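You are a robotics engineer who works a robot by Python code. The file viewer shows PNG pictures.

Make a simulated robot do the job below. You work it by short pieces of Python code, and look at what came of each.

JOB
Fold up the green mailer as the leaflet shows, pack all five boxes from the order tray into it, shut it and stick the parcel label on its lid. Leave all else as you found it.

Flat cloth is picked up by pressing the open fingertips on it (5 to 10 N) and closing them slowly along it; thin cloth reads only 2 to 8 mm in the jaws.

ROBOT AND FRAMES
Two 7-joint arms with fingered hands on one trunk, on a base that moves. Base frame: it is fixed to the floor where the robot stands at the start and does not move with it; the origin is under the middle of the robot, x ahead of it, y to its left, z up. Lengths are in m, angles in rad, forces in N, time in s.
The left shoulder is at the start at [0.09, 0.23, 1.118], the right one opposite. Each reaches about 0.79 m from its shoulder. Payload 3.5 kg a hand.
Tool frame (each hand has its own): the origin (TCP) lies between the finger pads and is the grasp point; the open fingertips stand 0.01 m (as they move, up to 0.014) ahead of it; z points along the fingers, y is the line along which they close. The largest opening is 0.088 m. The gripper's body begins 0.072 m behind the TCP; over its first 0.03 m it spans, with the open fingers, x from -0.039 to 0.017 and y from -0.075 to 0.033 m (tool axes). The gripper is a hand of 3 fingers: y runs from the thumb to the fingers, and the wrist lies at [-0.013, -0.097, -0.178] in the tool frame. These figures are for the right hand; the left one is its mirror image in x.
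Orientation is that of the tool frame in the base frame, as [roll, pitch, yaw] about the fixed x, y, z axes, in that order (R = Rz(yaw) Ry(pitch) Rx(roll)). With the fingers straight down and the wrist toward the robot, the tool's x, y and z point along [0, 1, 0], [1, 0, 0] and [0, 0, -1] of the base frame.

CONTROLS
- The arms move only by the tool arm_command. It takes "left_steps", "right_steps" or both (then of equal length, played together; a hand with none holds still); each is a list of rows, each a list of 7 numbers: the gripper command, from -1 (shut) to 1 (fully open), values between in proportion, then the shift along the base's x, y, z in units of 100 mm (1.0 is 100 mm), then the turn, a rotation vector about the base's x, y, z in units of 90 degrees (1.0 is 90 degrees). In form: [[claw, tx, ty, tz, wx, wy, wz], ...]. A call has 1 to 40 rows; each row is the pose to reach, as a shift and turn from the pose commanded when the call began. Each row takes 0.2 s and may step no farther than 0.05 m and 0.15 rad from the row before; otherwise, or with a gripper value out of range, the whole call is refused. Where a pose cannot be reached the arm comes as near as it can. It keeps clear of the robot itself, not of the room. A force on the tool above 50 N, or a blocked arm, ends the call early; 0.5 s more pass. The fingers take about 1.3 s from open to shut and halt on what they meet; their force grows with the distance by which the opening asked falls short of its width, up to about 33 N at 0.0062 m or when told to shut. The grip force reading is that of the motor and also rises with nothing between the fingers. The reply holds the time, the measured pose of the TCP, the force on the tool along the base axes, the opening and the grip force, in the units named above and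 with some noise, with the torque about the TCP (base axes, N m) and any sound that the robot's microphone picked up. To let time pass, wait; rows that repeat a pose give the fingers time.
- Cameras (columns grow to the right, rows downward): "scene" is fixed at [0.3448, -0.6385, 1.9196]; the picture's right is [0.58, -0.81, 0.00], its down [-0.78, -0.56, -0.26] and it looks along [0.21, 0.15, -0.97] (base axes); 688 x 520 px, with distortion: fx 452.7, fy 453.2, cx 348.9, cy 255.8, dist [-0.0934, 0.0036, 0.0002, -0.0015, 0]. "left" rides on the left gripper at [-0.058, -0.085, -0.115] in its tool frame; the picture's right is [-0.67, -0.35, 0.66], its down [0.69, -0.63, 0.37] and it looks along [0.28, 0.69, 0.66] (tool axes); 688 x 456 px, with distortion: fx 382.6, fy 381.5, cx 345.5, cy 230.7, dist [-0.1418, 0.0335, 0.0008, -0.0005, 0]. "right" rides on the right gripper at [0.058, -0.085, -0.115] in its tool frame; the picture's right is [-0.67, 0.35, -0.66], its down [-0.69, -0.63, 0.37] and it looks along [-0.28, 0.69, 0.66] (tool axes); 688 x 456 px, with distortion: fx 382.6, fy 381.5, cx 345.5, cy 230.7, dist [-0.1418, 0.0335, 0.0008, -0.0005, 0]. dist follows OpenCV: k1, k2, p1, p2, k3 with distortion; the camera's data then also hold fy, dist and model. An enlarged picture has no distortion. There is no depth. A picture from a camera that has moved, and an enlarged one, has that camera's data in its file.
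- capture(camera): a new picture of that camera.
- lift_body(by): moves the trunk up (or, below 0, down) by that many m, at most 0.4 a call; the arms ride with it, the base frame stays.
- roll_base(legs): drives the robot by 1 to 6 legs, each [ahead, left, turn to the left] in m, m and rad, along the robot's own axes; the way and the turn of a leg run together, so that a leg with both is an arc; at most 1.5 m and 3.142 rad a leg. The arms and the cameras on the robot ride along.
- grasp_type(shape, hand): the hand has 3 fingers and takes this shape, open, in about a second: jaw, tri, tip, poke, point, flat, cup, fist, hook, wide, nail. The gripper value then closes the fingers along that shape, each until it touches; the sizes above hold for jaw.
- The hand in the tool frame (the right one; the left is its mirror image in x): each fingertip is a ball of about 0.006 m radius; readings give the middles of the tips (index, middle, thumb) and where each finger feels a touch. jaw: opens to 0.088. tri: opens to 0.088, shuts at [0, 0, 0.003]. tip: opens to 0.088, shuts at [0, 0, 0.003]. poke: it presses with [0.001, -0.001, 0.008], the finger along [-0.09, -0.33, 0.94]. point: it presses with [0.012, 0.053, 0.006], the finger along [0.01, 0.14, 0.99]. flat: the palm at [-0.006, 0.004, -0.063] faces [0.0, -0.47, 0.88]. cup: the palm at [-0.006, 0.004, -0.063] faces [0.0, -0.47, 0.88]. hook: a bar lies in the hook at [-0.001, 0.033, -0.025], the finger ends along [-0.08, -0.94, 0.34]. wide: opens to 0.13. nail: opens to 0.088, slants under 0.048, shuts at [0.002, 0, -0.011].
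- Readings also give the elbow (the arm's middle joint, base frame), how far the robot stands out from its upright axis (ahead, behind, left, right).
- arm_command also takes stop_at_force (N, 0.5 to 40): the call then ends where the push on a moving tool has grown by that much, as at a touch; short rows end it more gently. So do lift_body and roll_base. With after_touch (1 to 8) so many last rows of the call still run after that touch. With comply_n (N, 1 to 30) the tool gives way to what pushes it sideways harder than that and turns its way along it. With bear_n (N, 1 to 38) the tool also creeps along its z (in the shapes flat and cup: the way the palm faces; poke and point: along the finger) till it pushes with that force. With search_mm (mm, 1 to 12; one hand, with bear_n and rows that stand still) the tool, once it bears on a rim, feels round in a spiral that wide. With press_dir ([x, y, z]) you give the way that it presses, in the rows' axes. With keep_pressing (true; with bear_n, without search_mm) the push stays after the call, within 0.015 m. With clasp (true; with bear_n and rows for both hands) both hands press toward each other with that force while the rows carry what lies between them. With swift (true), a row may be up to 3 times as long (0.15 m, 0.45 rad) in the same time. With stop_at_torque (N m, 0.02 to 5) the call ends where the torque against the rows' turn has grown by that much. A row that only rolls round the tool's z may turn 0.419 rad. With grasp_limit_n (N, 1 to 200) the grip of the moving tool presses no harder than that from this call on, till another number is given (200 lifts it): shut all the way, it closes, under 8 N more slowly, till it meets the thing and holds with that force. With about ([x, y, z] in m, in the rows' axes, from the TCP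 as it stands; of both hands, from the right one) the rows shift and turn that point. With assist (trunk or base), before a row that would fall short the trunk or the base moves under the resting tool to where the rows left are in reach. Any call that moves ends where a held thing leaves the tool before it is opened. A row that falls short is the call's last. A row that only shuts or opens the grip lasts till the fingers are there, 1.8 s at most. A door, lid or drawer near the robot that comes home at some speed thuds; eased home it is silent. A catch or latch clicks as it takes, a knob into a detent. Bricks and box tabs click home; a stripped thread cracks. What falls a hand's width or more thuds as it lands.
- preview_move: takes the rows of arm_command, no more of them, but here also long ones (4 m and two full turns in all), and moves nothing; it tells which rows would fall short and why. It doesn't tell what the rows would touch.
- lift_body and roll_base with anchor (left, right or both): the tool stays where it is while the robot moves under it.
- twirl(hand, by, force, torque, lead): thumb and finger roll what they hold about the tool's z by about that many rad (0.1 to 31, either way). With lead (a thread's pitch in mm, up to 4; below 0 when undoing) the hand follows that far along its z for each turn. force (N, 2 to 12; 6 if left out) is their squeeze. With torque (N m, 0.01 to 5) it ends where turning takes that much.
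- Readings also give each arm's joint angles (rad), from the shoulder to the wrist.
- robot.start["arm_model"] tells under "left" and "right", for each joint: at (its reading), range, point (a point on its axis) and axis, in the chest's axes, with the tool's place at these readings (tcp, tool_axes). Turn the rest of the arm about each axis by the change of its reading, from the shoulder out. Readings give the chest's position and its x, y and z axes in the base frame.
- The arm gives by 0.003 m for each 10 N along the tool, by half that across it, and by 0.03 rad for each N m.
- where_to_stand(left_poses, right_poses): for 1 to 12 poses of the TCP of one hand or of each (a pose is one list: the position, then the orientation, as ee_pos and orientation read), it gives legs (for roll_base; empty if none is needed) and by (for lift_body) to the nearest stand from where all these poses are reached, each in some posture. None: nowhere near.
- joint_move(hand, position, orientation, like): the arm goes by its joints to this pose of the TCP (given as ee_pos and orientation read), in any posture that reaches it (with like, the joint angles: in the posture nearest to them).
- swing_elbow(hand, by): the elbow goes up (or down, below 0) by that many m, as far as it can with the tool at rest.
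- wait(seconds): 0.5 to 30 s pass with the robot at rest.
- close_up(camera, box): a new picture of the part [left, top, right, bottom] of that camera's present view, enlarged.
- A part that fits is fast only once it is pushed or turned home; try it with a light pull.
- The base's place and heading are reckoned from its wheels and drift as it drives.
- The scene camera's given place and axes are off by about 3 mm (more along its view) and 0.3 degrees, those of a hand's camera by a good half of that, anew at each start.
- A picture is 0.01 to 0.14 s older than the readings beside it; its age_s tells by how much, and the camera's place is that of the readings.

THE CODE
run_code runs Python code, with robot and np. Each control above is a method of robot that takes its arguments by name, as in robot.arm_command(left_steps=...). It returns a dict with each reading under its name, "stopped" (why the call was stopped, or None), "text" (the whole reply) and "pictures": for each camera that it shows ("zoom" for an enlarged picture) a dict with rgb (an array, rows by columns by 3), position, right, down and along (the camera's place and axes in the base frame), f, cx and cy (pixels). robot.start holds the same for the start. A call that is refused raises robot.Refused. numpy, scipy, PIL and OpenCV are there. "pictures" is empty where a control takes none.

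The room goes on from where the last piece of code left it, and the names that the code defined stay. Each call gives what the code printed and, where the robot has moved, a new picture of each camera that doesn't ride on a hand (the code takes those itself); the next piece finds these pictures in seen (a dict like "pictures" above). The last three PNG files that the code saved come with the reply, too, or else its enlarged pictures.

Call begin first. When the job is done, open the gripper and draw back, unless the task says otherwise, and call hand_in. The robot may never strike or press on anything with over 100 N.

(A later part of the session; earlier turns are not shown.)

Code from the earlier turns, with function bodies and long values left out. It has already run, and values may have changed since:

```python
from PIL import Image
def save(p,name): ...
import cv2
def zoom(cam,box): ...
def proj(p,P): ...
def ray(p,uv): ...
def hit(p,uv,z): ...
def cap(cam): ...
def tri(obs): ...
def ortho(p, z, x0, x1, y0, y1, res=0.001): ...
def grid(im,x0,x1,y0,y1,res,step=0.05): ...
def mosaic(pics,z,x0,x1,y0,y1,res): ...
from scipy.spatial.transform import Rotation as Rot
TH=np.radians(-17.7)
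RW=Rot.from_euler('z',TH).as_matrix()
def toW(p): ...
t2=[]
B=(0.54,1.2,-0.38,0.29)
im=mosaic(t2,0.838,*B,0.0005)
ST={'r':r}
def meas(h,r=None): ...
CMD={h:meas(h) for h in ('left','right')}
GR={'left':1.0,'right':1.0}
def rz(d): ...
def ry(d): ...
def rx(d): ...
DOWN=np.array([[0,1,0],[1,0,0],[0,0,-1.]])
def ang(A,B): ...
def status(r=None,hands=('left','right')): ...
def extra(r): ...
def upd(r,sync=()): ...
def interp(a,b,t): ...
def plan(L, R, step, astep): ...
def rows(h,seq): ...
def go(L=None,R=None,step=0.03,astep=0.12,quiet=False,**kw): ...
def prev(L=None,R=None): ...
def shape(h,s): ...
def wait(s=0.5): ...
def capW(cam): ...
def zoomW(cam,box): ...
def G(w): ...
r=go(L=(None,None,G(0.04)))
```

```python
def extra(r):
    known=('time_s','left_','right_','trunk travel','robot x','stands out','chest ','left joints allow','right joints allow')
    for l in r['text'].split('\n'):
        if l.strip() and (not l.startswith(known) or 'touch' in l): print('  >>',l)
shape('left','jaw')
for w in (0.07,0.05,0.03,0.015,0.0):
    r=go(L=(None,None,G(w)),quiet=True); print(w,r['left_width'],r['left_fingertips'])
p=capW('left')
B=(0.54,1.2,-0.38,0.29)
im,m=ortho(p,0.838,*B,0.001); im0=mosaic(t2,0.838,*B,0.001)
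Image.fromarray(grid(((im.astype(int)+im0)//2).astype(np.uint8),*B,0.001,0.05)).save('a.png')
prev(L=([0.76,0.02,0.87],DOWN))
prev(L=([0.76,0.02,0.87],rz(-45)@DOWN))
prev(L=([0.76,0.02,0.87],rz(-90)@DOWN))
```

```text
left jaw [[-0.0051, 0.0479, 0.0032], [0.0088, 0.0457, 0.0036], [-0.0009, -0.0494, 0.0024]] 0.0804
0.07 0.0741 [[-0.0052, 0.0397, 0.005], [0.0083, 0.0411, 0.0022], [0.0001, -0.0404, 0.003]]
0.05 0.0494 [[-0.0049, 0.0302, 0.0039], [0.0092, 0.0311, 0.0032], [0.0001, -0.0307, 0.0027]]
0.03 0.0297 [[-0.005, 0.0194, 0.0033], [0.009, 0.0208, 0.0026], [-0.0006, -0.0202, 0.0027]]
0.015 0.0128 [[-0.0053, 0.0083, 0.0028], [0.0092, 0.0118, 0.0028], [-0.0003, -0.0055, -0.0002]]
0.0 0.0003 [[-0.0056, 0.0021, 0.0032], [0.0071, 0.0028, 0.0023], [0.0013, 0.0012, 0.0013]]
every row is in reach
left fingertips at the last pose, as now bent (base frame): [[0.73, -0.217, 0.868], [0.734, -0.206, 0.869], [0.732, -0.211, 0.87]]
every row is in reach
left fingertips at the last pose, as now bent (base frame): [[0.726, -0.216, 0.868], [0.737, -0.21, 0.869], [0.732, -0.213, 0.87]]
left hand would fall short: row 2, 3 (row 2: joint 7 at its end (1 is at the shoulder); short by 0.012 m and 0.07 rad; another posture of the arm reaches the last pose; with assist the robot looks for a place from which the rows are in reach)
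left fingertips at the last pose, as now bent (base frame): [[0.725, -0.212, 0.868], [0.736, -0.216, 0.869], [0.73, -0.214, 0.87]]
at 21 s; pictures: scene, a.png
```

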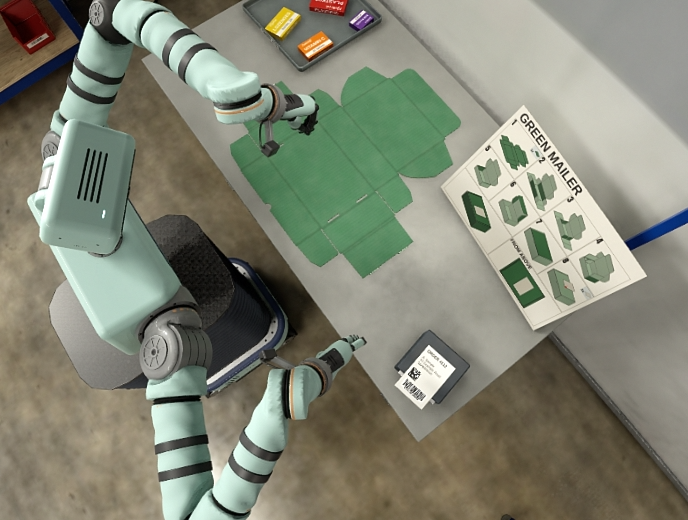

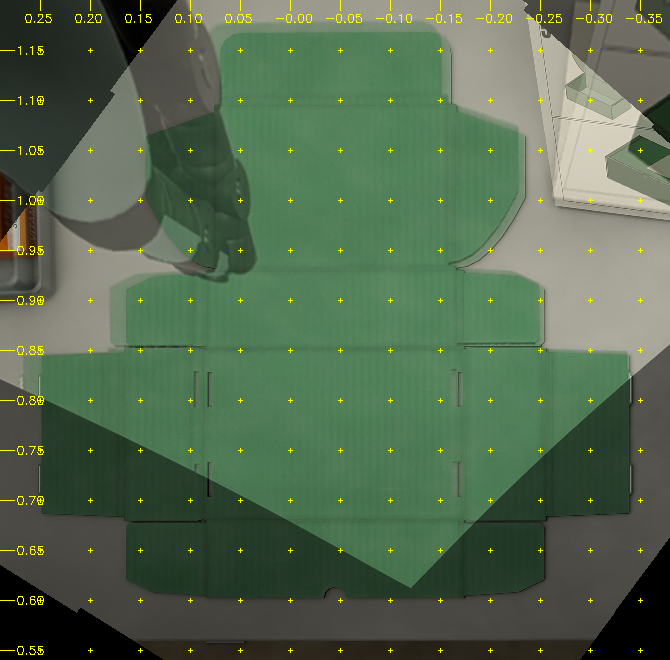

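```python
go(L=([0.76,0.02,0.89],rz(-30)@DOWN,-1),step=0.035)
r=go(L=([0.76,0.02,0.84],None,-1),step=0.003,stop_at_force=3)
print(r['text'])
r=wait(0.6); status()
def tips(h,r=None):
    r=r or ST['r']; p,R=meas(h,r); return p+np.array(r[h+'_fingertips'])@R.T
print(tips('left'))
```

```text
L p=[0.7574 0.0205 0.8914] dcmd=[-2.6  0.5  1.4]mm/0.3d z=[ 0.  0. -1.] y=[ 0.87 -0.5   0.  ] F=[-0.9 -0.5  0.1] w=0.0003 gf=33.5 q=[ 1.84  1.   -1.67  1.99 -2.36  0.98 -2.26]
  >> stopped in row 12 (left hand): the force on the tool changed by as much as was asked; the commanded pose now lies on the row's line, as far along as the tool got
  STOPPED: stopped in row 12 (left hand): the force on the tool changed by as much as was asked; the commanded pose now lies on the row's line, as far along as the tool got
L p=[0.7604 0.0194 0.8617] dcmd=[0. 0. 0.]mm/0.0d z=[ 0.    0.01 -1.  ] y=[ 0.87 -0.5  -0.  ] F=[1.  0.2 0.6] w=0.0003 gf=32.6 q=[ 1.78  0.96 -1.68  1.96 -2.44  0.96 -2.22]
time_s: 26.4
left_ee_pos: [0.7303, -0.2127, 0.8617]
left_orientation: [-3.14, -0.005, 0.742]
left_wrist_force: [1.0, -0.1, 0.6]
left_moment: [-0.04, 0.01, 0.0]
left_width: 0.0003
left_gripper_force: 32.6
left_shape: jaw
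left_fingertips: [[-0.0049, -0.001, 0.0013], [0.0094, 0.0023, 0.0014], [0.0021, 0.0038, -0.0006]]
left_joint angles: [1.777, 0.965, -1.681, 1.965, -2.443, 0.958, -2.217]
left_elbow: [0.6604, 0.1358, 1.1498]
right_ee_pos: [0.3682, -0.5908, 1.0182]
right_orientation: [-3.14, -0.004, 1.272]
right_wrist_force: [-0.4, -0.2, -0.4]
right_moment: [-0.01, 0.01, 0.02]
right_width: 0.0875
right_gripper_force: 0.1
right_shape: jaw
right_fingertips: [[0.0047, 0.0491, 0.0019], [-0.0094, 0.0494, 0.0027], [0.0007, -0.0501, 0.0009]]
right_joint angles: [-1.031, 1.253, 1.555, 2.471, 2.063, -1.405, 0.859]
right_elbow: [-0.0103, -0.5805, 1.1296]
left joints allow a turn about the tool's z of: [0.349, -6.109]
trunk travel left (down, up): [-0.175, 0.28]
robot x, y, heading: [0.208, -0.114, -0.303]
stands out: [0.568, 0.263, 0.444, 0.582]
chest position: [0.2412, -0.1258, 1.095]
chest axes: [[0.9343, -0.29, -0.2074], [0.2966, 0.955, 0.001], [0.1978, -0.0625, 0.9782]]
stopped in row 12 (left hand): the force on the tool changed by as much as was asked; the commanded pose now lies on the row's line, as far along as the tool got
L p=[0.7606 0.0198 0.8617] dcmd=[0.2 0.4 0. ]mm/0.1d z=[ 0.  0. -1.] y=[ 0.87 -0.5  -0.  ] F=[-0.4 -0.8  0.4] w=0.0003 gf=32.7 q=[ 1.78  0.96 -1.68  1.96 -2.44  0.96 -2.22]
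R p=[ 0.5302 -0.4509  1.0183] dcmd=[ 0.1 -0.3 -0.2]mm/0.0d z=[-0.  0. -1.] y=[ 1.    0.01 -0.  ] F=[0.4 0.1 0.1] w=0.0875 gf=0.1 q=[-1.03  1.25  1.56  2.47  2.06 -1.4   0.86]
[[0.7573 0.016  0.8604]
 [0.7673 0.0268 0.8603]
 [0.7649 0.0197 0.8623]]
at 27 s; pictures: scene
```

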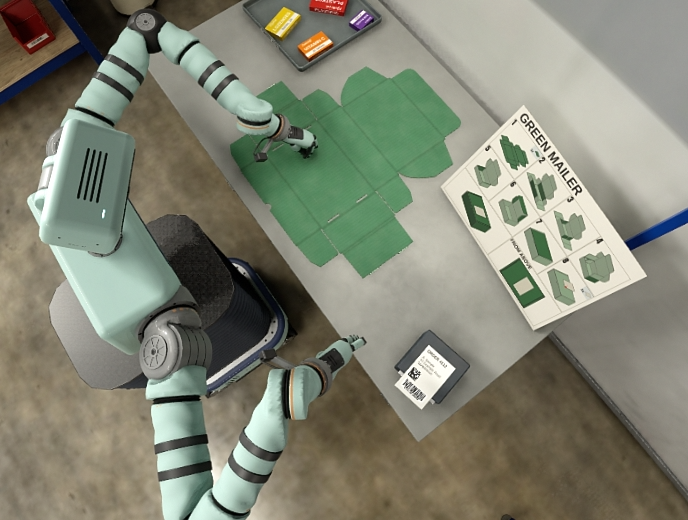

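```python
AM=robot.start['arm_model']
def chest(r=None):
    r=r or ST['r']; return RW.T@np.array(r['chest position']), RW.T@np.array(r['chest axes']).T
def _rot(a,t):
    K=np.array([[0,-a[2],a[1]],[a[2],0,-a[0]],[-a[1],a[0],0]]); return np.eye(3)+np.sin(t)*K+(1-np.cos(t))*K@K
def fk(h,q,ch=None,full=False):
    m=AM[h]; c,C=ch or chest()
    Rm=C.copy(); t=c.copy(); pts=[];axs=[]
    for i in range(7):
        a=np.array(m['axis'][i]);a=a/np.linalg.norm(a);o=np.array(m['point'][i])
        pts.append(Rm@o+t);axs.append(Rm@a)
        Ri=_rot(a,q[i]-m['at'][i]); t=t+Rm@(o-Ri@o); Rm=Rm@Ri
    p=Rm@np.array(m['tcp'])+t; Rt=Rm@np.array(m['tool_axes']).T
    return (p,Rt,np.array(pts),np.array(axs)) if full else (p,Rt)
def ik(h,p,Rt,q0,ch=None,it=80,mar=0.05):
    ch=ch or chest(); rg=np.array(AM[h]['range']); lo=rg[:,0]+mar;hi=rg[:,1]-mar; q=np.clip(np.array(q0,float),lo,hi)
    for k in range(it):
        pp,RR,pts,axs=fk(h,q,ch,True)
        e=np.r_[np.array(p)-pp,0.2*Rot.from_matrix(Rt@RR.T).as_rotvec()]
        if np.linalg.norm(e)<3e-4: break
        J=np.vstack([np.cross(axs,pp-pts).T,0.2*axs.T]); 
        for _ in range(2):
            dq=J.T@np.linalg.solve(J@J.T+1e-4*np.eye(6),e)
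            bad=((q<=lo+1e-6)&(dq<0))|((q>=hi-1e-6)&(dq>0))
            if not bad.any(): break
            J=J*(~bad)
        s=np.abs(dq).max(); q=np.clip(q+dq*min(1,0.3/max(s,1e-9)),lo,hi)
    return q,np.linalg.norm(e)
def Q(h): return np.array(ST['r'][h+'_joint angles'])
for h in ('left','right'):
    p,Rm=fk(h,Q(h)); print(h,p-meas(h)[0],ang(Rm,meas(h)[1]))
ZT=0.8515; ZB=0.853
go(L=([0.72,0.05,1.0],rz(-10)@DOWN,0.0))
p=capW('left'); save(p,'b.png')
B=(0.54,1.2,-0.38,0.29)
im,m=ortho(p,ZB,*B,0.0005); im0=mosaic(t2,ZB,*B,0.0005)
Image.fromarray(grid(((im.astype(int)+im0)//2).astype(np.uint8),*B,0.0005,0.05)).save('a.png')
```

```text
left [-0.0029  0.0024  0.0022] 0.005979838103166823
right [-0.0026  0.0015  0.0025] 0.005817997753360016
L p=[0.72   0.0539 0.999 ] dcmd=[ 0.   3.9 -1. ]mm/0.5d z=[ 0.   -0.01 -1.  ] y=[ 0.98 -0.17  0.  ] F=[-0.5  0.3 -0.1] w=0.0383 gf=0.0 q=[ 2.09  1.16 -1.59  2.19 -2.27  1.38 -2.1 ]
at 31 s; pictures: scene, b.png, a.png
```

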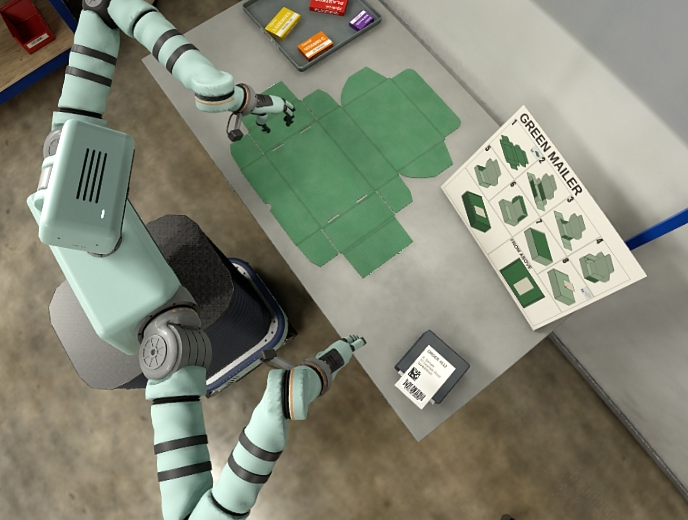

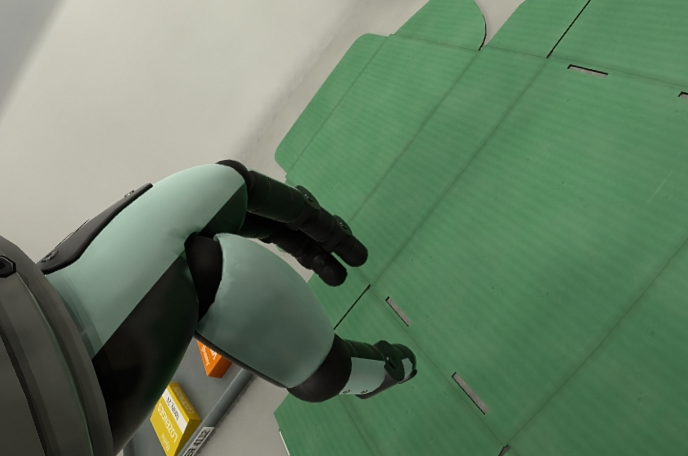

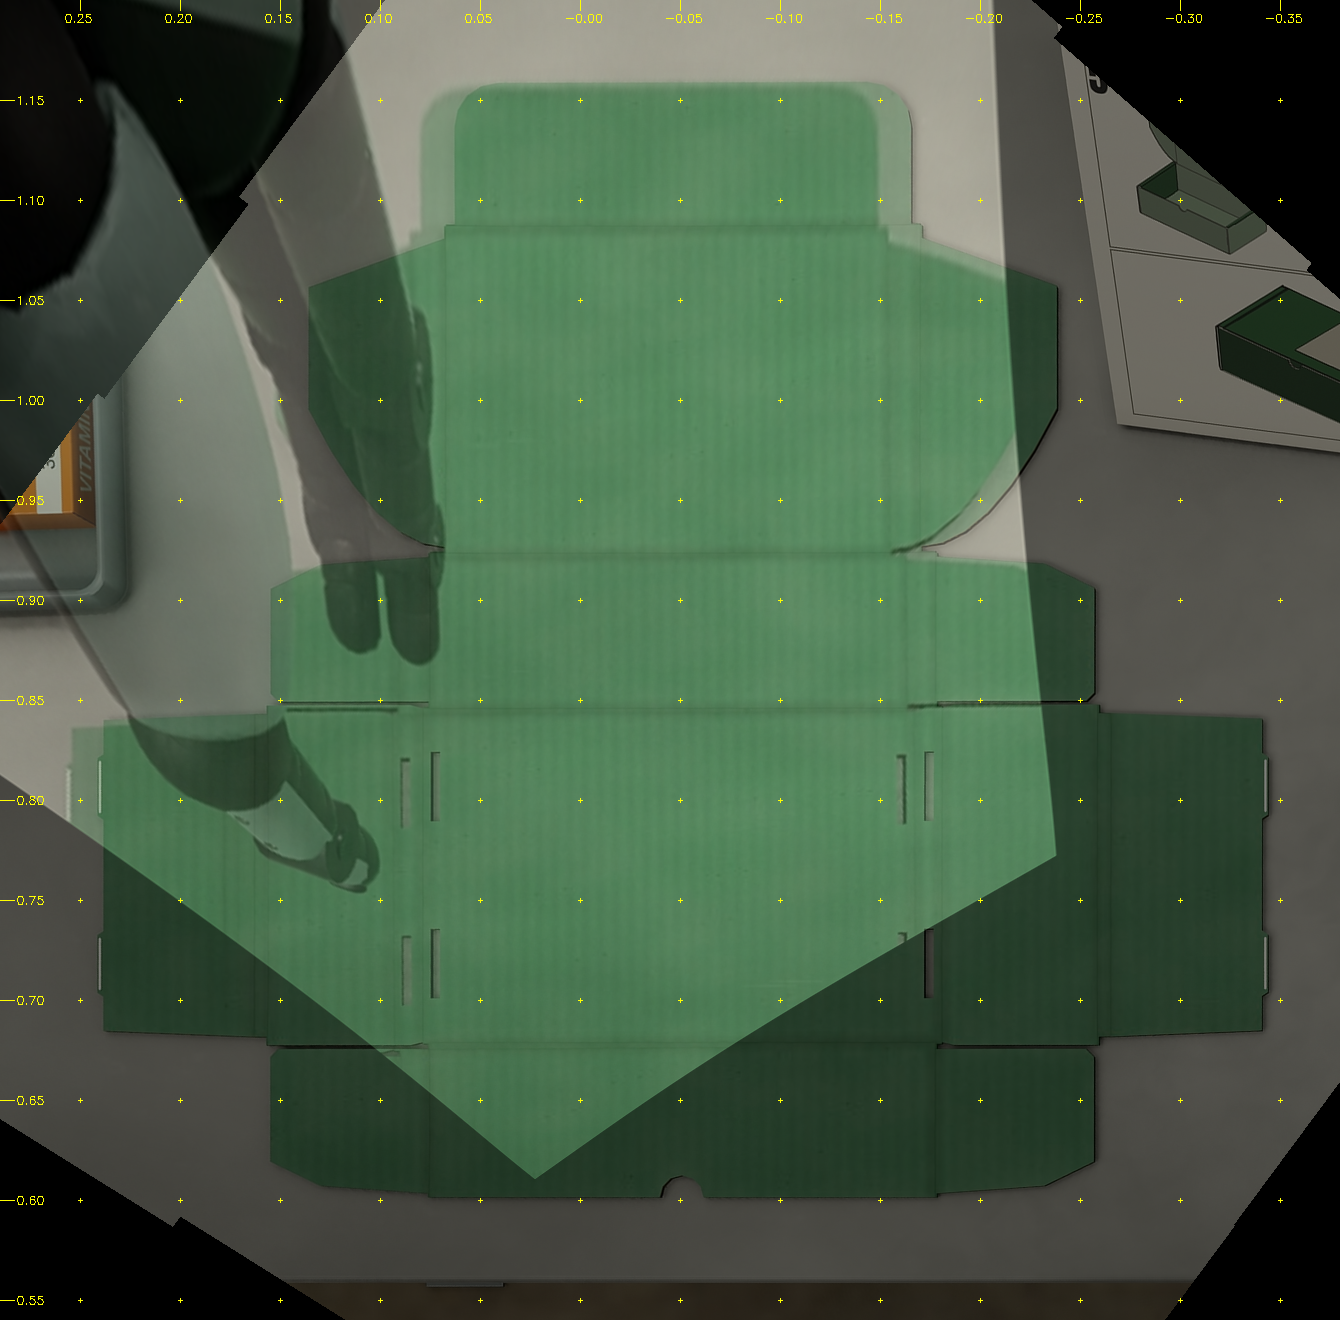

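```python
r=upd(robot.lift_body(by=0.10),sync=('left','right')); print(r['chest position'],r['chest axes'],r['trunk travel left (down, up)'])
# ---- blank model. panel frames: x from hinge outward, y along hinge, z = inner face normal
HX,HY=0.0836,0.1297
def T(Rm=np.eye(3),t=(0,0,0)):
    M=np.eye(4);M[:3,:3]=Rm;M[:3,3]=t;return M
def rect(l,w,x0=0): return [(x0,-w),(l,-w),(l,w),(x0,w)]
ear=lambda s:[(0,s*0.0035),(0.0765,s*0.0035),(0.0794,s*0.0064),(0.0794,s*0.060),(0.053,s*0.072),(0,s*0.0755)]
dust=lambda s:[(0,s*0.002),(0.0104,s*0.0044),(0.0217,s*0.0099),(0.034,s*0.0202),(0.0463,s*0.035),(0.068,s*0.0715),(0.068,s*0.1326),(0,s*0.1568)]
inner=[(0,-0.0806),(0.0754,-0.0777),(0.0754,-0.060),(0.0784,-0.058),(0.0784,-0.031),(0.0754,-0.029),(0.0754,0.029),(0.0784,0.031),(0.0784,0.058),(0.0754,0.060),(0.0754,0.0777),(0,0.0806)]
tuck=[(0,-0.114),(0.047,-0.114),(0.059,-0.111),(0.068,-0.102),(0.071,-0.09),(0.071,0.09),(0.068,0.102),(0.059,0.111),(0.047,0.114),(0,0.114)]
front=[(0,-0.1267),(0.0774,-0.1267),(0.0774,-0.011),(0.0696,-0.0078),(0.0664,0),(0.0696,0.0078),(0.0774,0.011),(0.0774,0.1267),(0,0.1267)]
PAN={ # name:(parent,origin,yaw,poly)
 'F':('B',(-HX,0),180,front),'K':('B',(HX,0),0,rect(0.0779,0.1267)),
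 'FL':('F',(0,-0.1267),-90,ear(1)),'FR':('F',(0,0.1267),90,ear(-1)),
 'KL':('K',(0,0.1267),90,ear(-1)),'KR':('K',(0,-0.1267),-90,ear(1)),
 'SL':('B',(0,HY),90,rect(0.0779,0.085)),'SR':('B',(0,-HY),-90,rect(0.0779,0.085)),
 'TL':('SL',(0.0779,0),0,rect(0.0064,0.081)),'TR':('SR',(0.0779,0),0,rect(0.0064,0.081)),
 'IL':('TL',(0.0064,0),0,inner),'IR':('TR',(0.0064,0),0,inner),
 'D':('K',(0.0779,0),0,rect(0.1637,0.119)),'U':('D',(0.1637,0),0,tuck),
 'DL':('D',(0,0.119),90,dust(-1)),'DR':('D',(0,-0.119),-90,dust(1))}
BOX=dict(u=0.7624,v=-0.0514,z=ZB,yaw=0.0,roll=0.0,pitch=0.0,**{k:0.0 for k in PAN})
def frames(b=None):
    b=b or BOX
    Fm={'B':T(rz(b['yaw'])@ry(b['pitch'])@rx(b['roll']),(b['u'],b['v'],b['z']))}
    for k,(par,o,yw,poly) in PAN.items():
        Fm[k]=Fm[par]@T(rz(yw)@ry(-b[k]),(o[0],o[1],0))
    return Fm
def pt(k,x,y,z=0,b=None,**ch):
    b=dict(b or BOX,**ch); return (frames(b)[k]@np.array([x,y,z,1]))[:3]
def polys(b=None):
    Fm=frames(b); out={}
    P={k:v[3] for k,v in PAN.items()}; P['B']=rect(HX,HY,-HX)
    for k,poly in P.items(): out[k]=(np.array([[x,y,0,1] for x,y in poly])@Fm[k].T)[:,:3]
    for i,(sx,sy) in enumerate([(1,1),(1,-1),(-1,1),(-1,-1)]):
        out['s%d'%i]=(np.array([[sx*x,sy*y,0,1] for x,y in [(0.027,0.1213),(0.0616,0.1213),(0.0616,0.1257),(0.027,0.1257)]])@Fm['B'].T)[:,:3]
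    return out
def drawline(im,p,A,Bp,col,s=1):
    P=A+(Bp-A)*np.linspace(0,1,12)[:,None]
    d=(P-p['position']); zc=d@p['along']; ok=(zc>0.02)&(np.linalg.norm(d,axis=1)<zc*2.0)
    if ok.sum()<2: return
    uv=(proj(p,P[ok])+0.5)*s-0.5
    cv2.polylines(im,[np.round(uv*16).astype(np.int32)],False,col,1,cv2.LINE_AA,4)
def overlay(p,b=None,s=1,only=None,pts=None,gain=1.0):
    im=np.ascontiguousarray(cv2.resize((np.asarray(p['rgb'])*gain).clip(0,255).astype(np.uint8),None,fx=s,fy=s,interpolation=cv2.INTER_CUBIC))
    for k,P in polys(b).items():
        if only is not None and k not in only: continue
        for i in range(len(P)): drawline(im,p,P[i],P[(i+1)%len(P)],(255,60,255),s)
    if pts is not None:
        for uv in (proj(p,pts)+0.5)*s-0.5: cv2.drawMarker(im,tuple(int(round(x)) for x in uv),(255,255,0),cv2.MARKER_CROSS,9,1)
    return im
def sv(im,n): Image.fromarray(im).save(n)
go(L=([0.66,0.16,1.10],DOWN,1),R=([0.66,-0.24,1.10],DOWN,1)); wait(0.6); status()
cL=capW('left'); cR=capW('right')
sv(overlay(cL,s=2),'a.png'); sv(overlay(cR,s=2),'b.png')
```

```text
[0.2062, -0.1155, 1.2004] [[0.9513, -0.2954, -0.0878], [0.2966, 0.955, 0.0011], [0.0835, -0.0271, 0.9961]] [-0.275, 0.18]
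L p=[0.6588 0.1597 1.1023] dcmd=[-1.2 -0.3  2.3]mm/0.3d z=[-0. -0. -1.] y=[ 1. -0. -0.] F=[-0.4 -0.2 -0.5] w=0.0881 gf=0.1 q=[ 1.9   1.46 -1.59  2.36 -2.31  1.41 -2.14]
R p=[ 0.6591 -0.2412  1.1025] dcmd=[-0.9 -1.2  2.5]mm/0.3d z=[-0.  0. -1.] y=[ 1. -0. -0.] F=[-0.9 -0.3  0.6] w=0.0875 gf=0.0 q=[-0.86  2.4   1.15  2.22  1.68 -1.2   1.74]
L p=[0.6589 0.1597 1.1023] dcmd=[-1.1 -0.3  2.3]mm/0.3d z=[-0. -0. -1.] y=[ 1. -0. -0.] F=[-0.4 -0.1 -0.1] w=0.0881 gf=0.1 q=[ 1.9   1.46 -1.59  2.36 -2.31  1.41 -2.14]
R p=[ 0.659  -0.2413  1.1027] dcmd=[-1.  -1.3  2.7]mm/0.3d z=[-0.  0. -1.] y=[ 1. -0. -0.] F=[-0.5  0.2  0.4] w=0.0875 gf=0.0 q=[-0.86  2.4   1.15  2.22  1.68 -1.2   1.74]
at 36 s; pictures: scene, a.png, b.png
```

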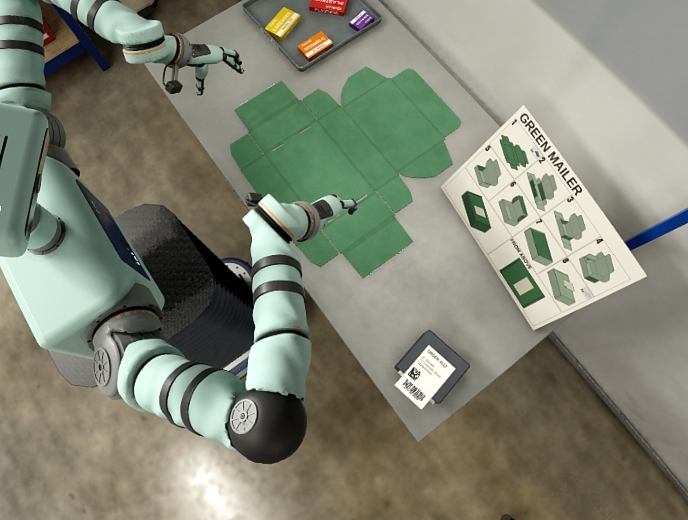

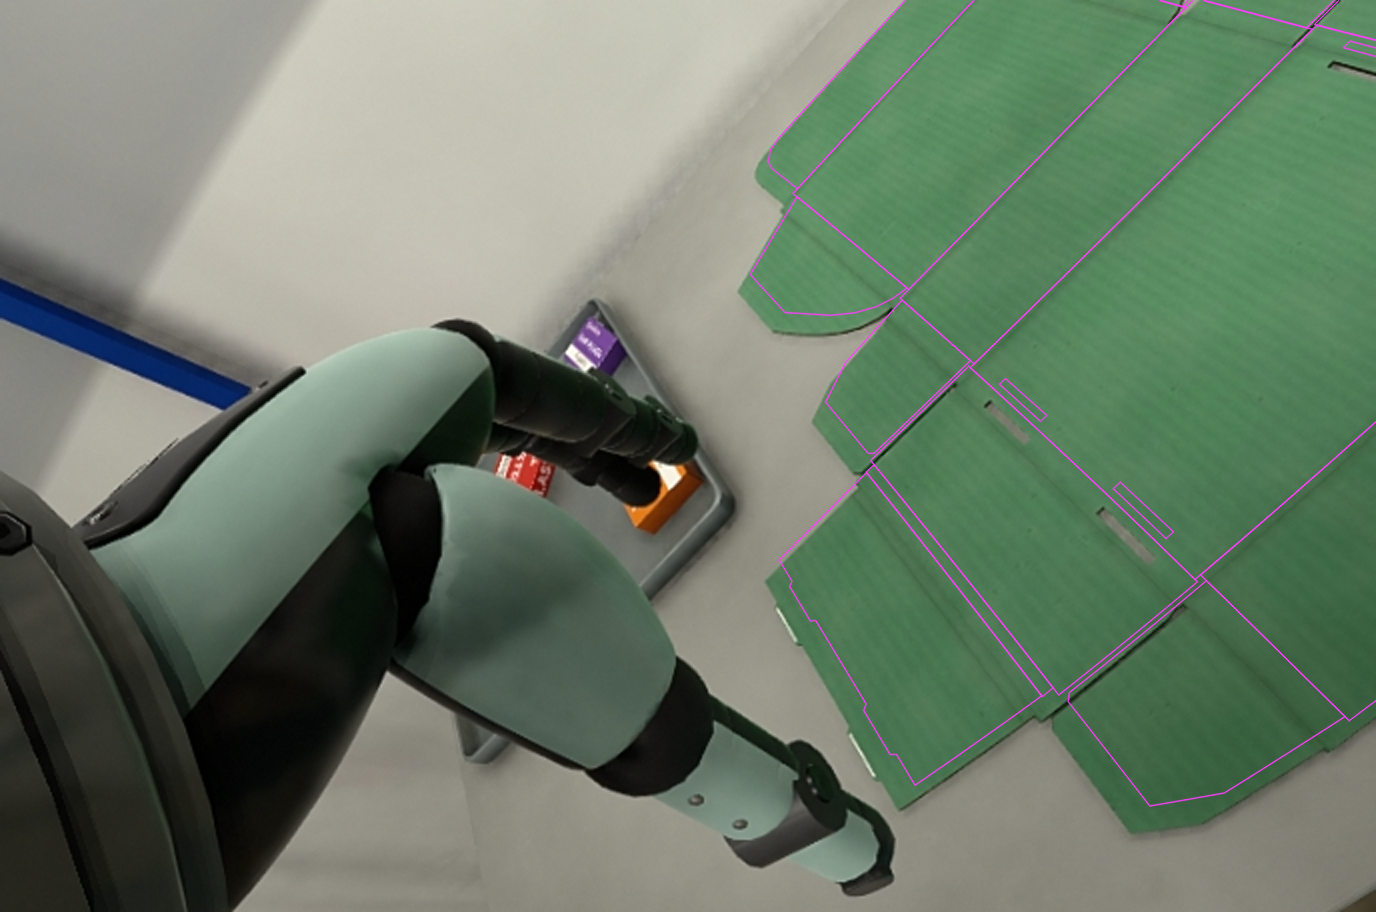

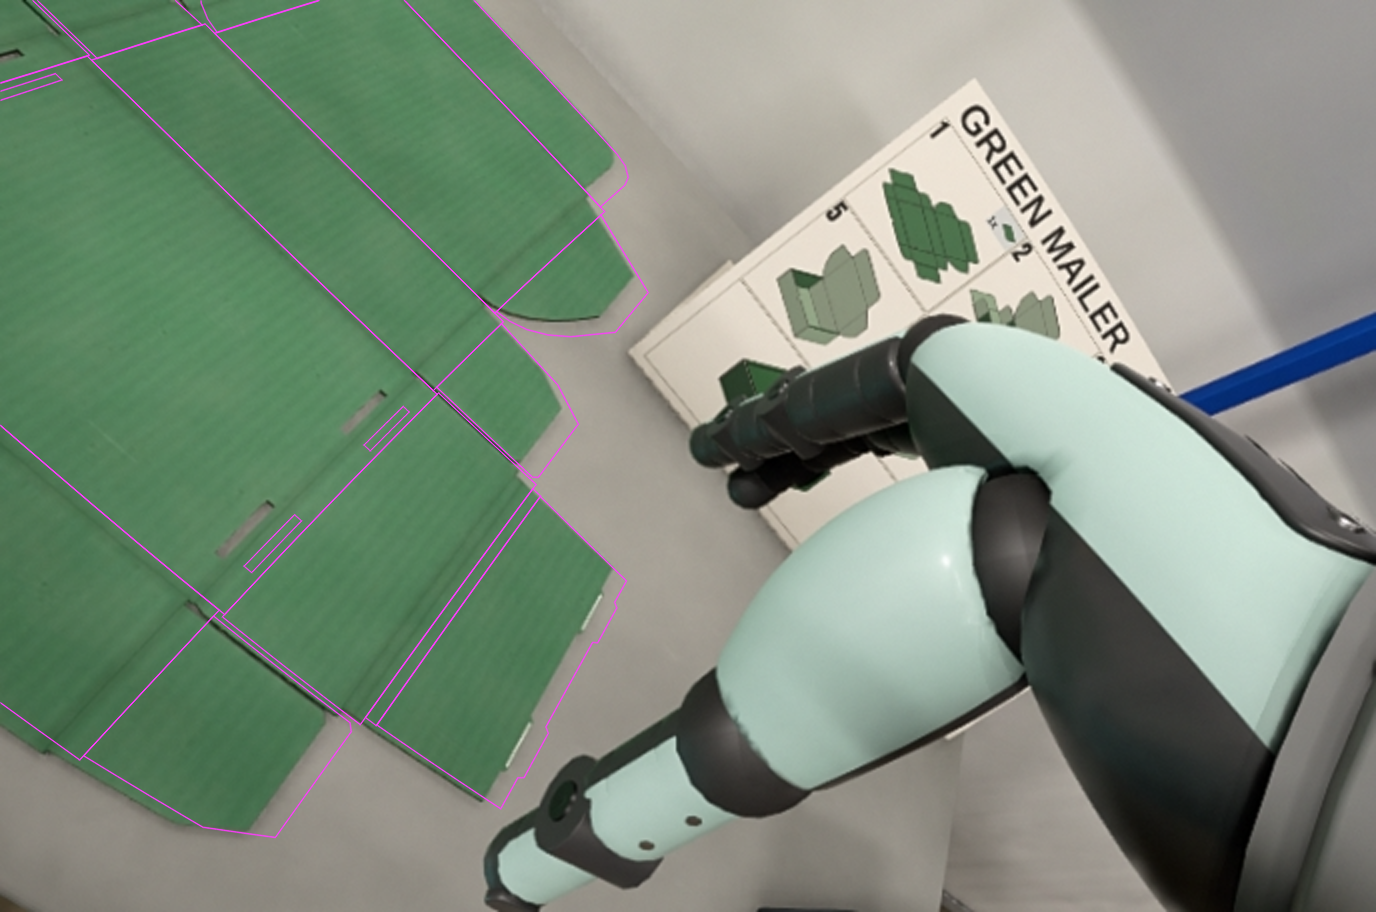

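```python
from scipy.optimize import least_squares
from scipy.ndimage import map_coordinates, gaussian_filter
def fitpts(obs,keys,b=None,show=True):
    b=dict(b or BOX); sc={k:(0.001 if k in 'uvz' else 1.0) for k in keys}
    def mk(x): return dict(b,**{k:b[k]+x[i]*sc[k] for i,k in enumerate(keys)})
    def res(x):
        Fm=frames(mk(x)); return np.concatenate([proj(p,(Fm[k]@np.array([xy[0],xy[1],0,1]))[:3])[0]-np.array(uv) for p,k,xy,uv in obs]+[x*0.002])
    s=least_squares(res,np.zeros(len(keys)),loss='soft_l1',f_scale=2,diff_step=None,x_scale=1.0)
    nb=mk(s.x)
    if show: print({k:round(nb[k],4) for k in keys},'res',np.round(s.fun[:2*len(obs)],1))
    return nb
h2=lambda x,y:((x+0.5)/2-0.5,(y+0.5)/2-0.5)
obs=[(cL,'IL',(0.0754,0.0777),h2(902,810)),(cL,'IL',(0.0754,-0.0777),h2(766,581)),(cL,'FL',(0.0794,0.06),h2(1134,833)),(cL,'DL',(0.068,-0.1326),h2(738,292)),(cL,'DL',(0.068,-0.0715),h2(773,332)),(cL,'KL',(0.0794,-0.06),h2(813,421)),(cL,'B',(0.0616,-0.1213),h2(1329,68)),
(cR,'IR',(0.0754,-0.0777),h2(484,800)),(cR,'IR',(0.0754,0.0777),h2(612,570)),(cR,'FR',(0.0794,-0.06),h2(247,828)),(cR,'DR',(0.068,0.1326),h2(632,276)),(cR,'DR',(0.068,0.0715),h2(599,317)),(cR,'KR',(0.0794,0.06),h2(562,408)),(cR,'B',(0.0616,0.1213),h2(23,56))]
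b1=fitpts(obs[:7],['u','v','z','yaw']); b2=fitpts(obs[7:],['u','v','z','yaw']); b3=fitpts(obs,['u','v','z','yaw']); b4=fitpts(obs,['u','v','yaw'])
sv(overlay(t2[5]),'a.png'); sv(overlay(cL,b4,s=2),'b.png')
```

```text
{'u': np.float64(0.7586), 'v': np.float64(-0.0384), 'z': np.float64(0.8533), 'yaw': np.float64(0.4471)} res [-0.3 -0.   0.5 -0.   0.2  0.4  0.3 -0.2  0.  -0.7  0.   0.4 -0.6 -0.1]
{'u': np.float64(0.7553), 'v': np.float64(-0.0379), 'z': np.float64(0.8575), 'yaw': np.float64(0.7617)} res [-1.1 -0.  -0.3 -1.4  0.2  1.3  0.7 -0.3  0.3 -0.8 -0.3  0.   0.6  0.5]
{'u': np.float64(0.7575), 'v': np.float64(-0.0382), 'z': np.float64(0.8553), 'yaw': np.float64(0.4993)} res [-0.6  1.2 -0.2  0.5  0.6  1.8 -0.3 -0.3 -0.6 -0.8 -0.5  0.5 -0.  -1.  -1.6 -0.8 -0.6 -1.1  0.3 -0.3  0.9  0.8  0.5  0.1 -0.2  0.7  3.6  1.8]
{'u': np.float64(0.7584), 'v': np.float64(-0.0383), 'yaw': np.float64(0.4836)} res [-0.   0.3  0.7  0.3  0.5  0.7  0.4  0.1  0.1 -0.4  0.2  0.7 -0.6  0.3 -2.3 -1.4 -1.4 -1.   0.4 -1.2  0.3  1.4 -0.1  0.7 -0.8  1.1  4.4  3.2]
at 36 s; pictures: a.png, b.png
```

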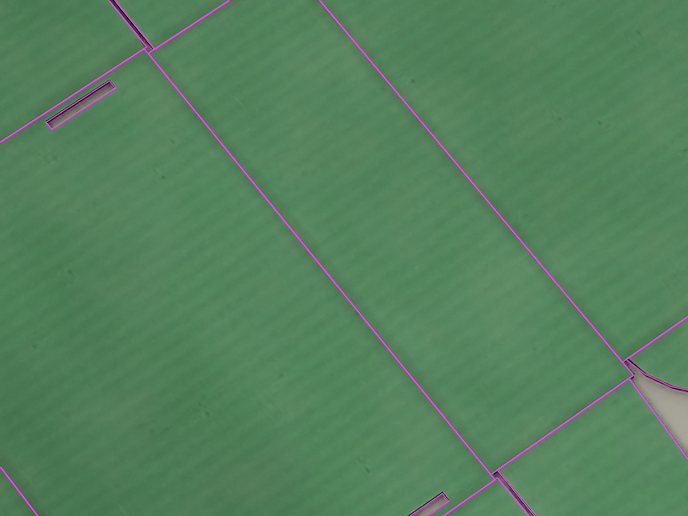

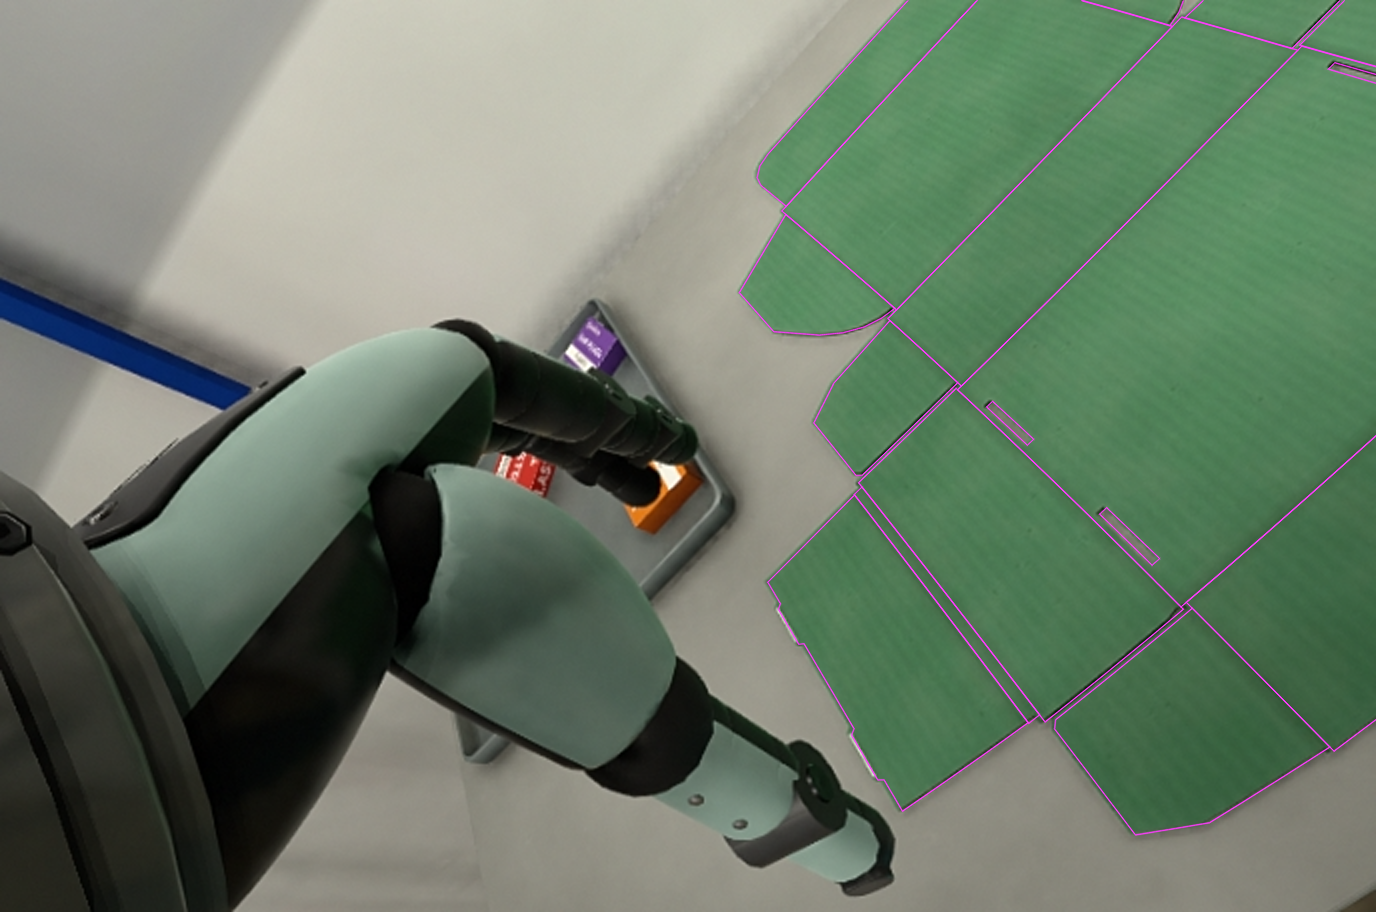

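```python
BOX=b4
SC=dict(R=rz(0.484),c=np.array([0.7624,-0.0514,0]),t=np.array([-0.004,0.0131,0]))
def fixS(p):
    q=dict(p); q['position']=SC['R']@(p['position']-SC['c'])+SC['c']+SC['t']
    for k in ('right','down','along'): q[k]=SC['R']@p[k]
    return q
def zS(P,half=0.15):
    # scene zoom round a work point
    s=fixS(toW(robot.start['pictures']['scene'])); uv=proj(s,P)[0]; d=np.linalg.norm(np.array(P)-s['position']); hw=max(58,452*half/d); hh=hw*0.75
    x=np.clip(uv[0],hw,688-hw);y=np.clip(uv[1],hh,520-hh)
    return fixS(zoomW('scene',[x-hw,y-hh,x+hw,y+hh]))
def zH(cam,P,half=0.06):
    s=capW(cam); uv=proj(s,P)[0]; d=np.linalg.norm(np.array(P)-s['position']); hw=min(340,max(58,382*half/d)); hh=hw*0.66
    x=np.clip(uv[0],hw,688-hw);y=np.clip(uv[1],hh,456-hh)
    return zoomW(cam,[x-hw,y-hh,x+hw,y+hh])
def press(h,n=6,keep=True,rows_=4):
    kw={h+'_steps':[[GR[h],0,0,0,0,0,0]]*rows_}
    r=upd(robot.arm_command(**kw,bear_n=n,keep_pressing=keep),sync=(h,)); status(hands=(h,)); return r
shape('right','nail')
go(L=([0.795,0.04,0.93],rz(-40)@DOWN,G(0.025)),R=([0.60,-0.12,0.95],DOWN,G(0.032)))
go(L=([0.795,0.04,0.868],None,None),R=([0.60,-0.12,0.875],None,None),step=0.02)
press('left',6)
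print(tips('left'),tips('right'))
sv(overlay(capW('right'),s=2,pts=tips('right')),'a.png'); sv(overlay(zS([0.62,-0.12,0.87],0.12),pts=tips('right')),'b.png')
```

```text
right nail [[0.0016, 0.0486, 0.0018], [-0.0072, -0.0034, -0.038], [0.0007, -0.0501, 0.0009]] 0.0878
  >> right hand out of reach, approached as far as the arm can: row 4 (row 4: joint 1, 2 at its end (1 is at the shoulder); short by 0.011 m and 0.0 rad)
  !! off target left [-0.0748  0.0658  0.0956] 0.38234588698826927
  !! off target right [ 0.036  -0.0726  0.0944] 0.003168420701041029
L p=[0.7202 0.1058 1.0256] dcmd=[-74.8  65.8  95.6]mm/21.9d z=[ 0.01 -0.   -1.  ] y=[ 0.95 -0.31  0.01] F=[ 0.1 -0.6  0.9] w=0.0622 gf=0.0 q=[ 1.69  1.21 -1.62  2.1  -2.38  1.07 -2.24]
R p=[ 0.636  -0.1926  1.0444] dcmd=[ 36.  -72.6  94.4]mm/0.2d z=[-0.  0. -1.] y=[ 1. -0. -0.] F=[ 0.   0.2 -0.2] w=0.0562 gf=0.1 q=[-1.16  2.56  1.34  2.3   1.47 -1.35  2.09]
  >> right hand out of reach, approached as far as the arm can: row 1 (row 1: joint 1, 2 at its end (1 is at the shoulder); short by 0.017 m and 0.0 rad)
  !! off target left [-0.0757  0.0652  0.1422] 0.3843454622593574
  !! off target right [ 0.0357 -0.0722  0.169 ] 0.004516857913680083
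L p=[0.7193 0.1052 1.0102] dcmd=[-75.7  65.2 142.2]mm/22.0d z=[ 0.01 -0.   -1.  ] y=[ 0.95 -0.31  0.01] F=[-1.5  1.   0.1] w=0.0231 gf=0.0 q=[ 1.66  1.19 -1.63  2.1  -2.43  1.06 -2.21]
R p=[ 0.6357 -0.1922  1.044 ] dcmd=[ 35.7 -72.2 169. ]mm/0.3d z=[-0.  0. -1.] y=[ 1. -0. -0.] F=[-0.2  0.3 -0.2] w=0.0319 gf=0.0 q=[-1.16  2.56  1.34  2.3   1.46 -1.35  2.09]
L p=[0.7188 0.105  1.0016] dcmd=[0. 0. 0.]mm/0.0d z=[ 0.01 -0.   -1.  ] y=[ 0.95 -0.31  0.01] F=[ 0.4 -0.2 -0.1] w=0.0231 gf=0.0 q=[ 1.64  1.18 -1.63  2.1  -2.45  1.05 -2.19]
[[0.7349 0.0949 0.9986]
 [0.7401 0.1076 0.9991]
 [0.701  0.1107 0.9988]] [[ 0.6574 -0.1911  1.0548]
 [ 0.6327 -0.2004  1.0849]
 [ 0.6133 -0.1919  1.0552]]
at 42 s; pictures: scene, a.png, b.png
```

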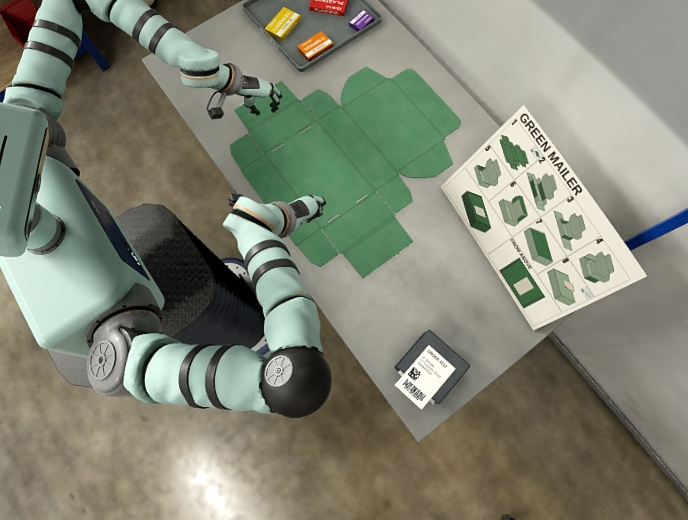

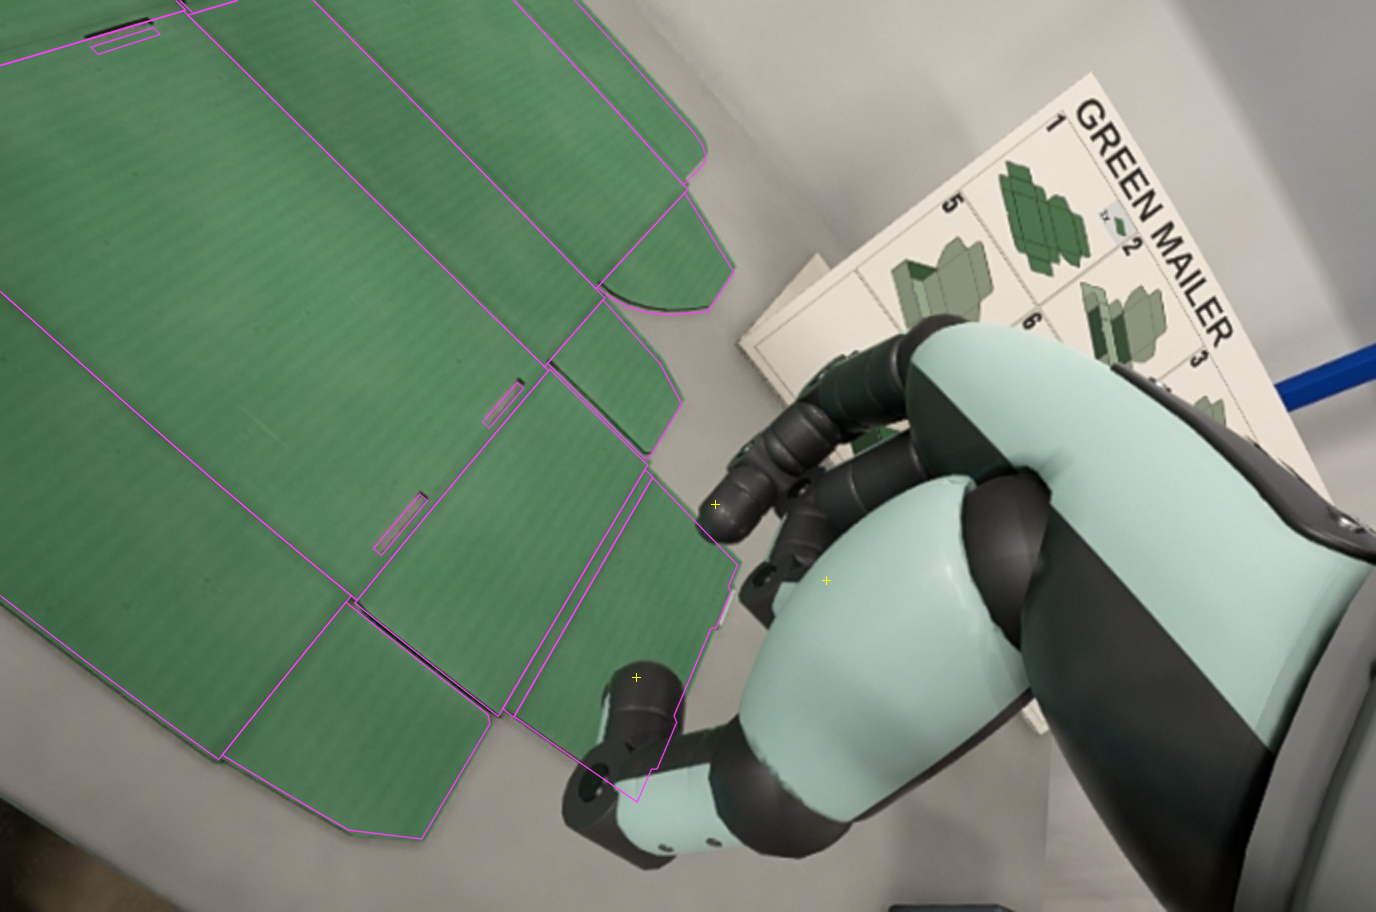

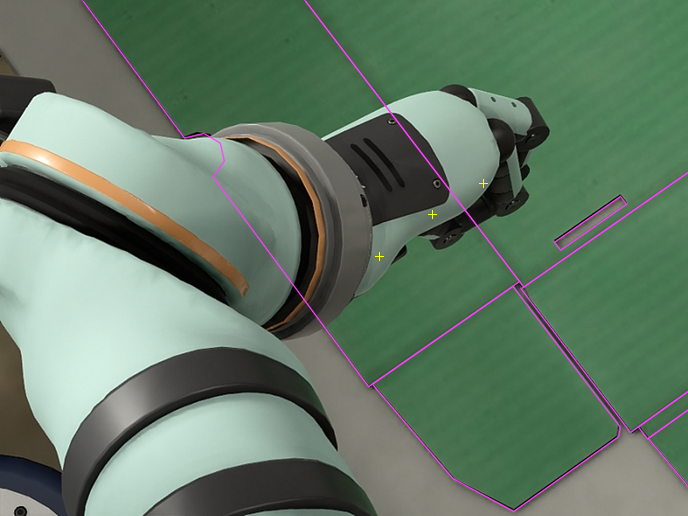

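```python
class Halt(Exception): pass
def go(L=None,R=None,step=0.03,astep=0.12,quiet=False,okstop=False,**kw):
    out=plan(L,R,step,astep); n=len(next(iter(out.values())))
    for s in range(0,n,40):
        args={h+'_steps':rows(h,q[s:s+40]) for h,q in out.items()}
        r=robot.arm_command(**args,**kw); upd(r); bad=False
        short='out of reach' in r['text'] or 'short by' in r['text']
        for h,q in out.items():
            p,Rm,g=q[s:s+40][-1]; GR[h]=g; m=meas(h)
            if r['stopped'] or short or 'bear_n' in kw or 'comply_n' in kw: CMD[h]=m
            else:
                CMD[h]=(p,Rm)
                if np.linalg.norm(m[0]-p)>0.012 or ang(m[1],Rm)>0.1:
                    print('  !! off target',h,m[0]-p,ang(m[1],Rm)); bad=True
        if short or bad or (r['stopped'] and not okstop and 'stop_at_force' not in kw):
            status(); raise Halt(str(r['stopped']))
        if r['stopped']: break
    if not quiet: status(hands=tuple(out))
    return r
CMD['right']=meas('right')
rng=np.random.default_rng(0)
def margin(h,q):
    rg=np.array(AM[h]['range']); return np.minimum(q-rg[:,0],rg[:,1]-q).min()
def sols(h,p,Rm,n=30):
    rg=np.array(AM[h]['range']); out=[]
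    for i in range(n):
        q,e=ik(h,p,Rm,rng.uniform(rg[:,0],rg[:,1]))
        if e<1e-3: out.append((margin(h,q),q,fk(h,q,None,True)[2][3]))
    return sorted(out,key=lambda t:-t[0])
print('left elbow',fk('left',Q('left'),None,True)[2][[1,3,5]])
for s in sols('right',[0.66,-0.2,1.02],rz(15)@DOWN,50): print(round(s[0],2),np.round(s[1],2),s[2])
```

```text
left elbow [[0.2898 0.191  1.2167]
 [0.507  0.3937 1.2737]
 [0.6276 0.1503 1.1801]]
0.19 [ 0.73  0.82 -0.45  2.32  1.51 -2.14  1.57] [ 0.4735 -0.4663  1.0532]
0.19 [ 0.77  0.88 -0.5   2.32  1.5  -2.07  1.57] [ 0.4754 -0.4763  1.0691]
0.18 [ 0.87  1.02 -0.65  2.33  1.46 -1.88  1.59] [ 0.4797 -0.4967  1.1129]
0.18 [ 2.29  1.1  -2.38  2.33 -2.55  0.77 -1.52] [ 0.4883 -0.4246  1.4   ]
0.18 [ 2.27  1.11 -2.34  2.33  1.01 -0.79  2.  ] [ 0.4885 -0.4302  1.3947]
0.18 [ 2.26  1.12 -2.34  2.33 -2.54  0.8  -1.57] [ 0.4885 -0.4317  1.3932]
0.18 [ 2.25  1.13 -2.32  2.34  1.02 -0.81  1.99] [ 0.4884 -0.434   1.3911]
0.17 [ 1.1   1.18 -0.94  2.34  1.41 -1.62  1.63] [ 0.4841 -0.511   1.1792]
0.17 [ 1.15  1.21 -1.    2.34 -2.68  1.58 -2.43] [ 0.4846 -0.5118  1.1908]
0.17 [ 2.06  1.22 -2.09  2.34  1.14 -0.96  1.87] [ 0.489  -0.464   1.3548]
0.17 [ 1.25  1.25 -1.12  2.34 -2.64  1.49 -2.35] [ 0.4857 -0.5117  1.2135]
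0.13 [ 1.05  1.16 -0.88  2.34 -2.73  1.67 -2.52] [ 0.4834 -0.5096  1.1665]
0.06 [ 0.58  0.29 -0.13  2.31  1.62 -2.8   1.56] [ 0.4526 -0.3437  0.9579]
0.06 [ 0.58  0.28 -0.13  2.31  1.62 -2.81  1.56] [ 0.4525 -0.3434  0.9578]
0.05 [ 2.4   1.   -2.51  2.33  0.86 -0.66  2.17] [ 0.487  -0.3957  1.4229]
0.05 [ 2.4   0.99 -2.52  2.33  0.86 -0.66  2.17] [ 0.487  -0.3951  1.4233]
0.05 [ 0.64  0.57 -0.28  2.31  2.81  2.44  2.81] [ 0.4645 -0.4159  0.9987]
at 42 s; pictures: none, as the robot has not moved
```

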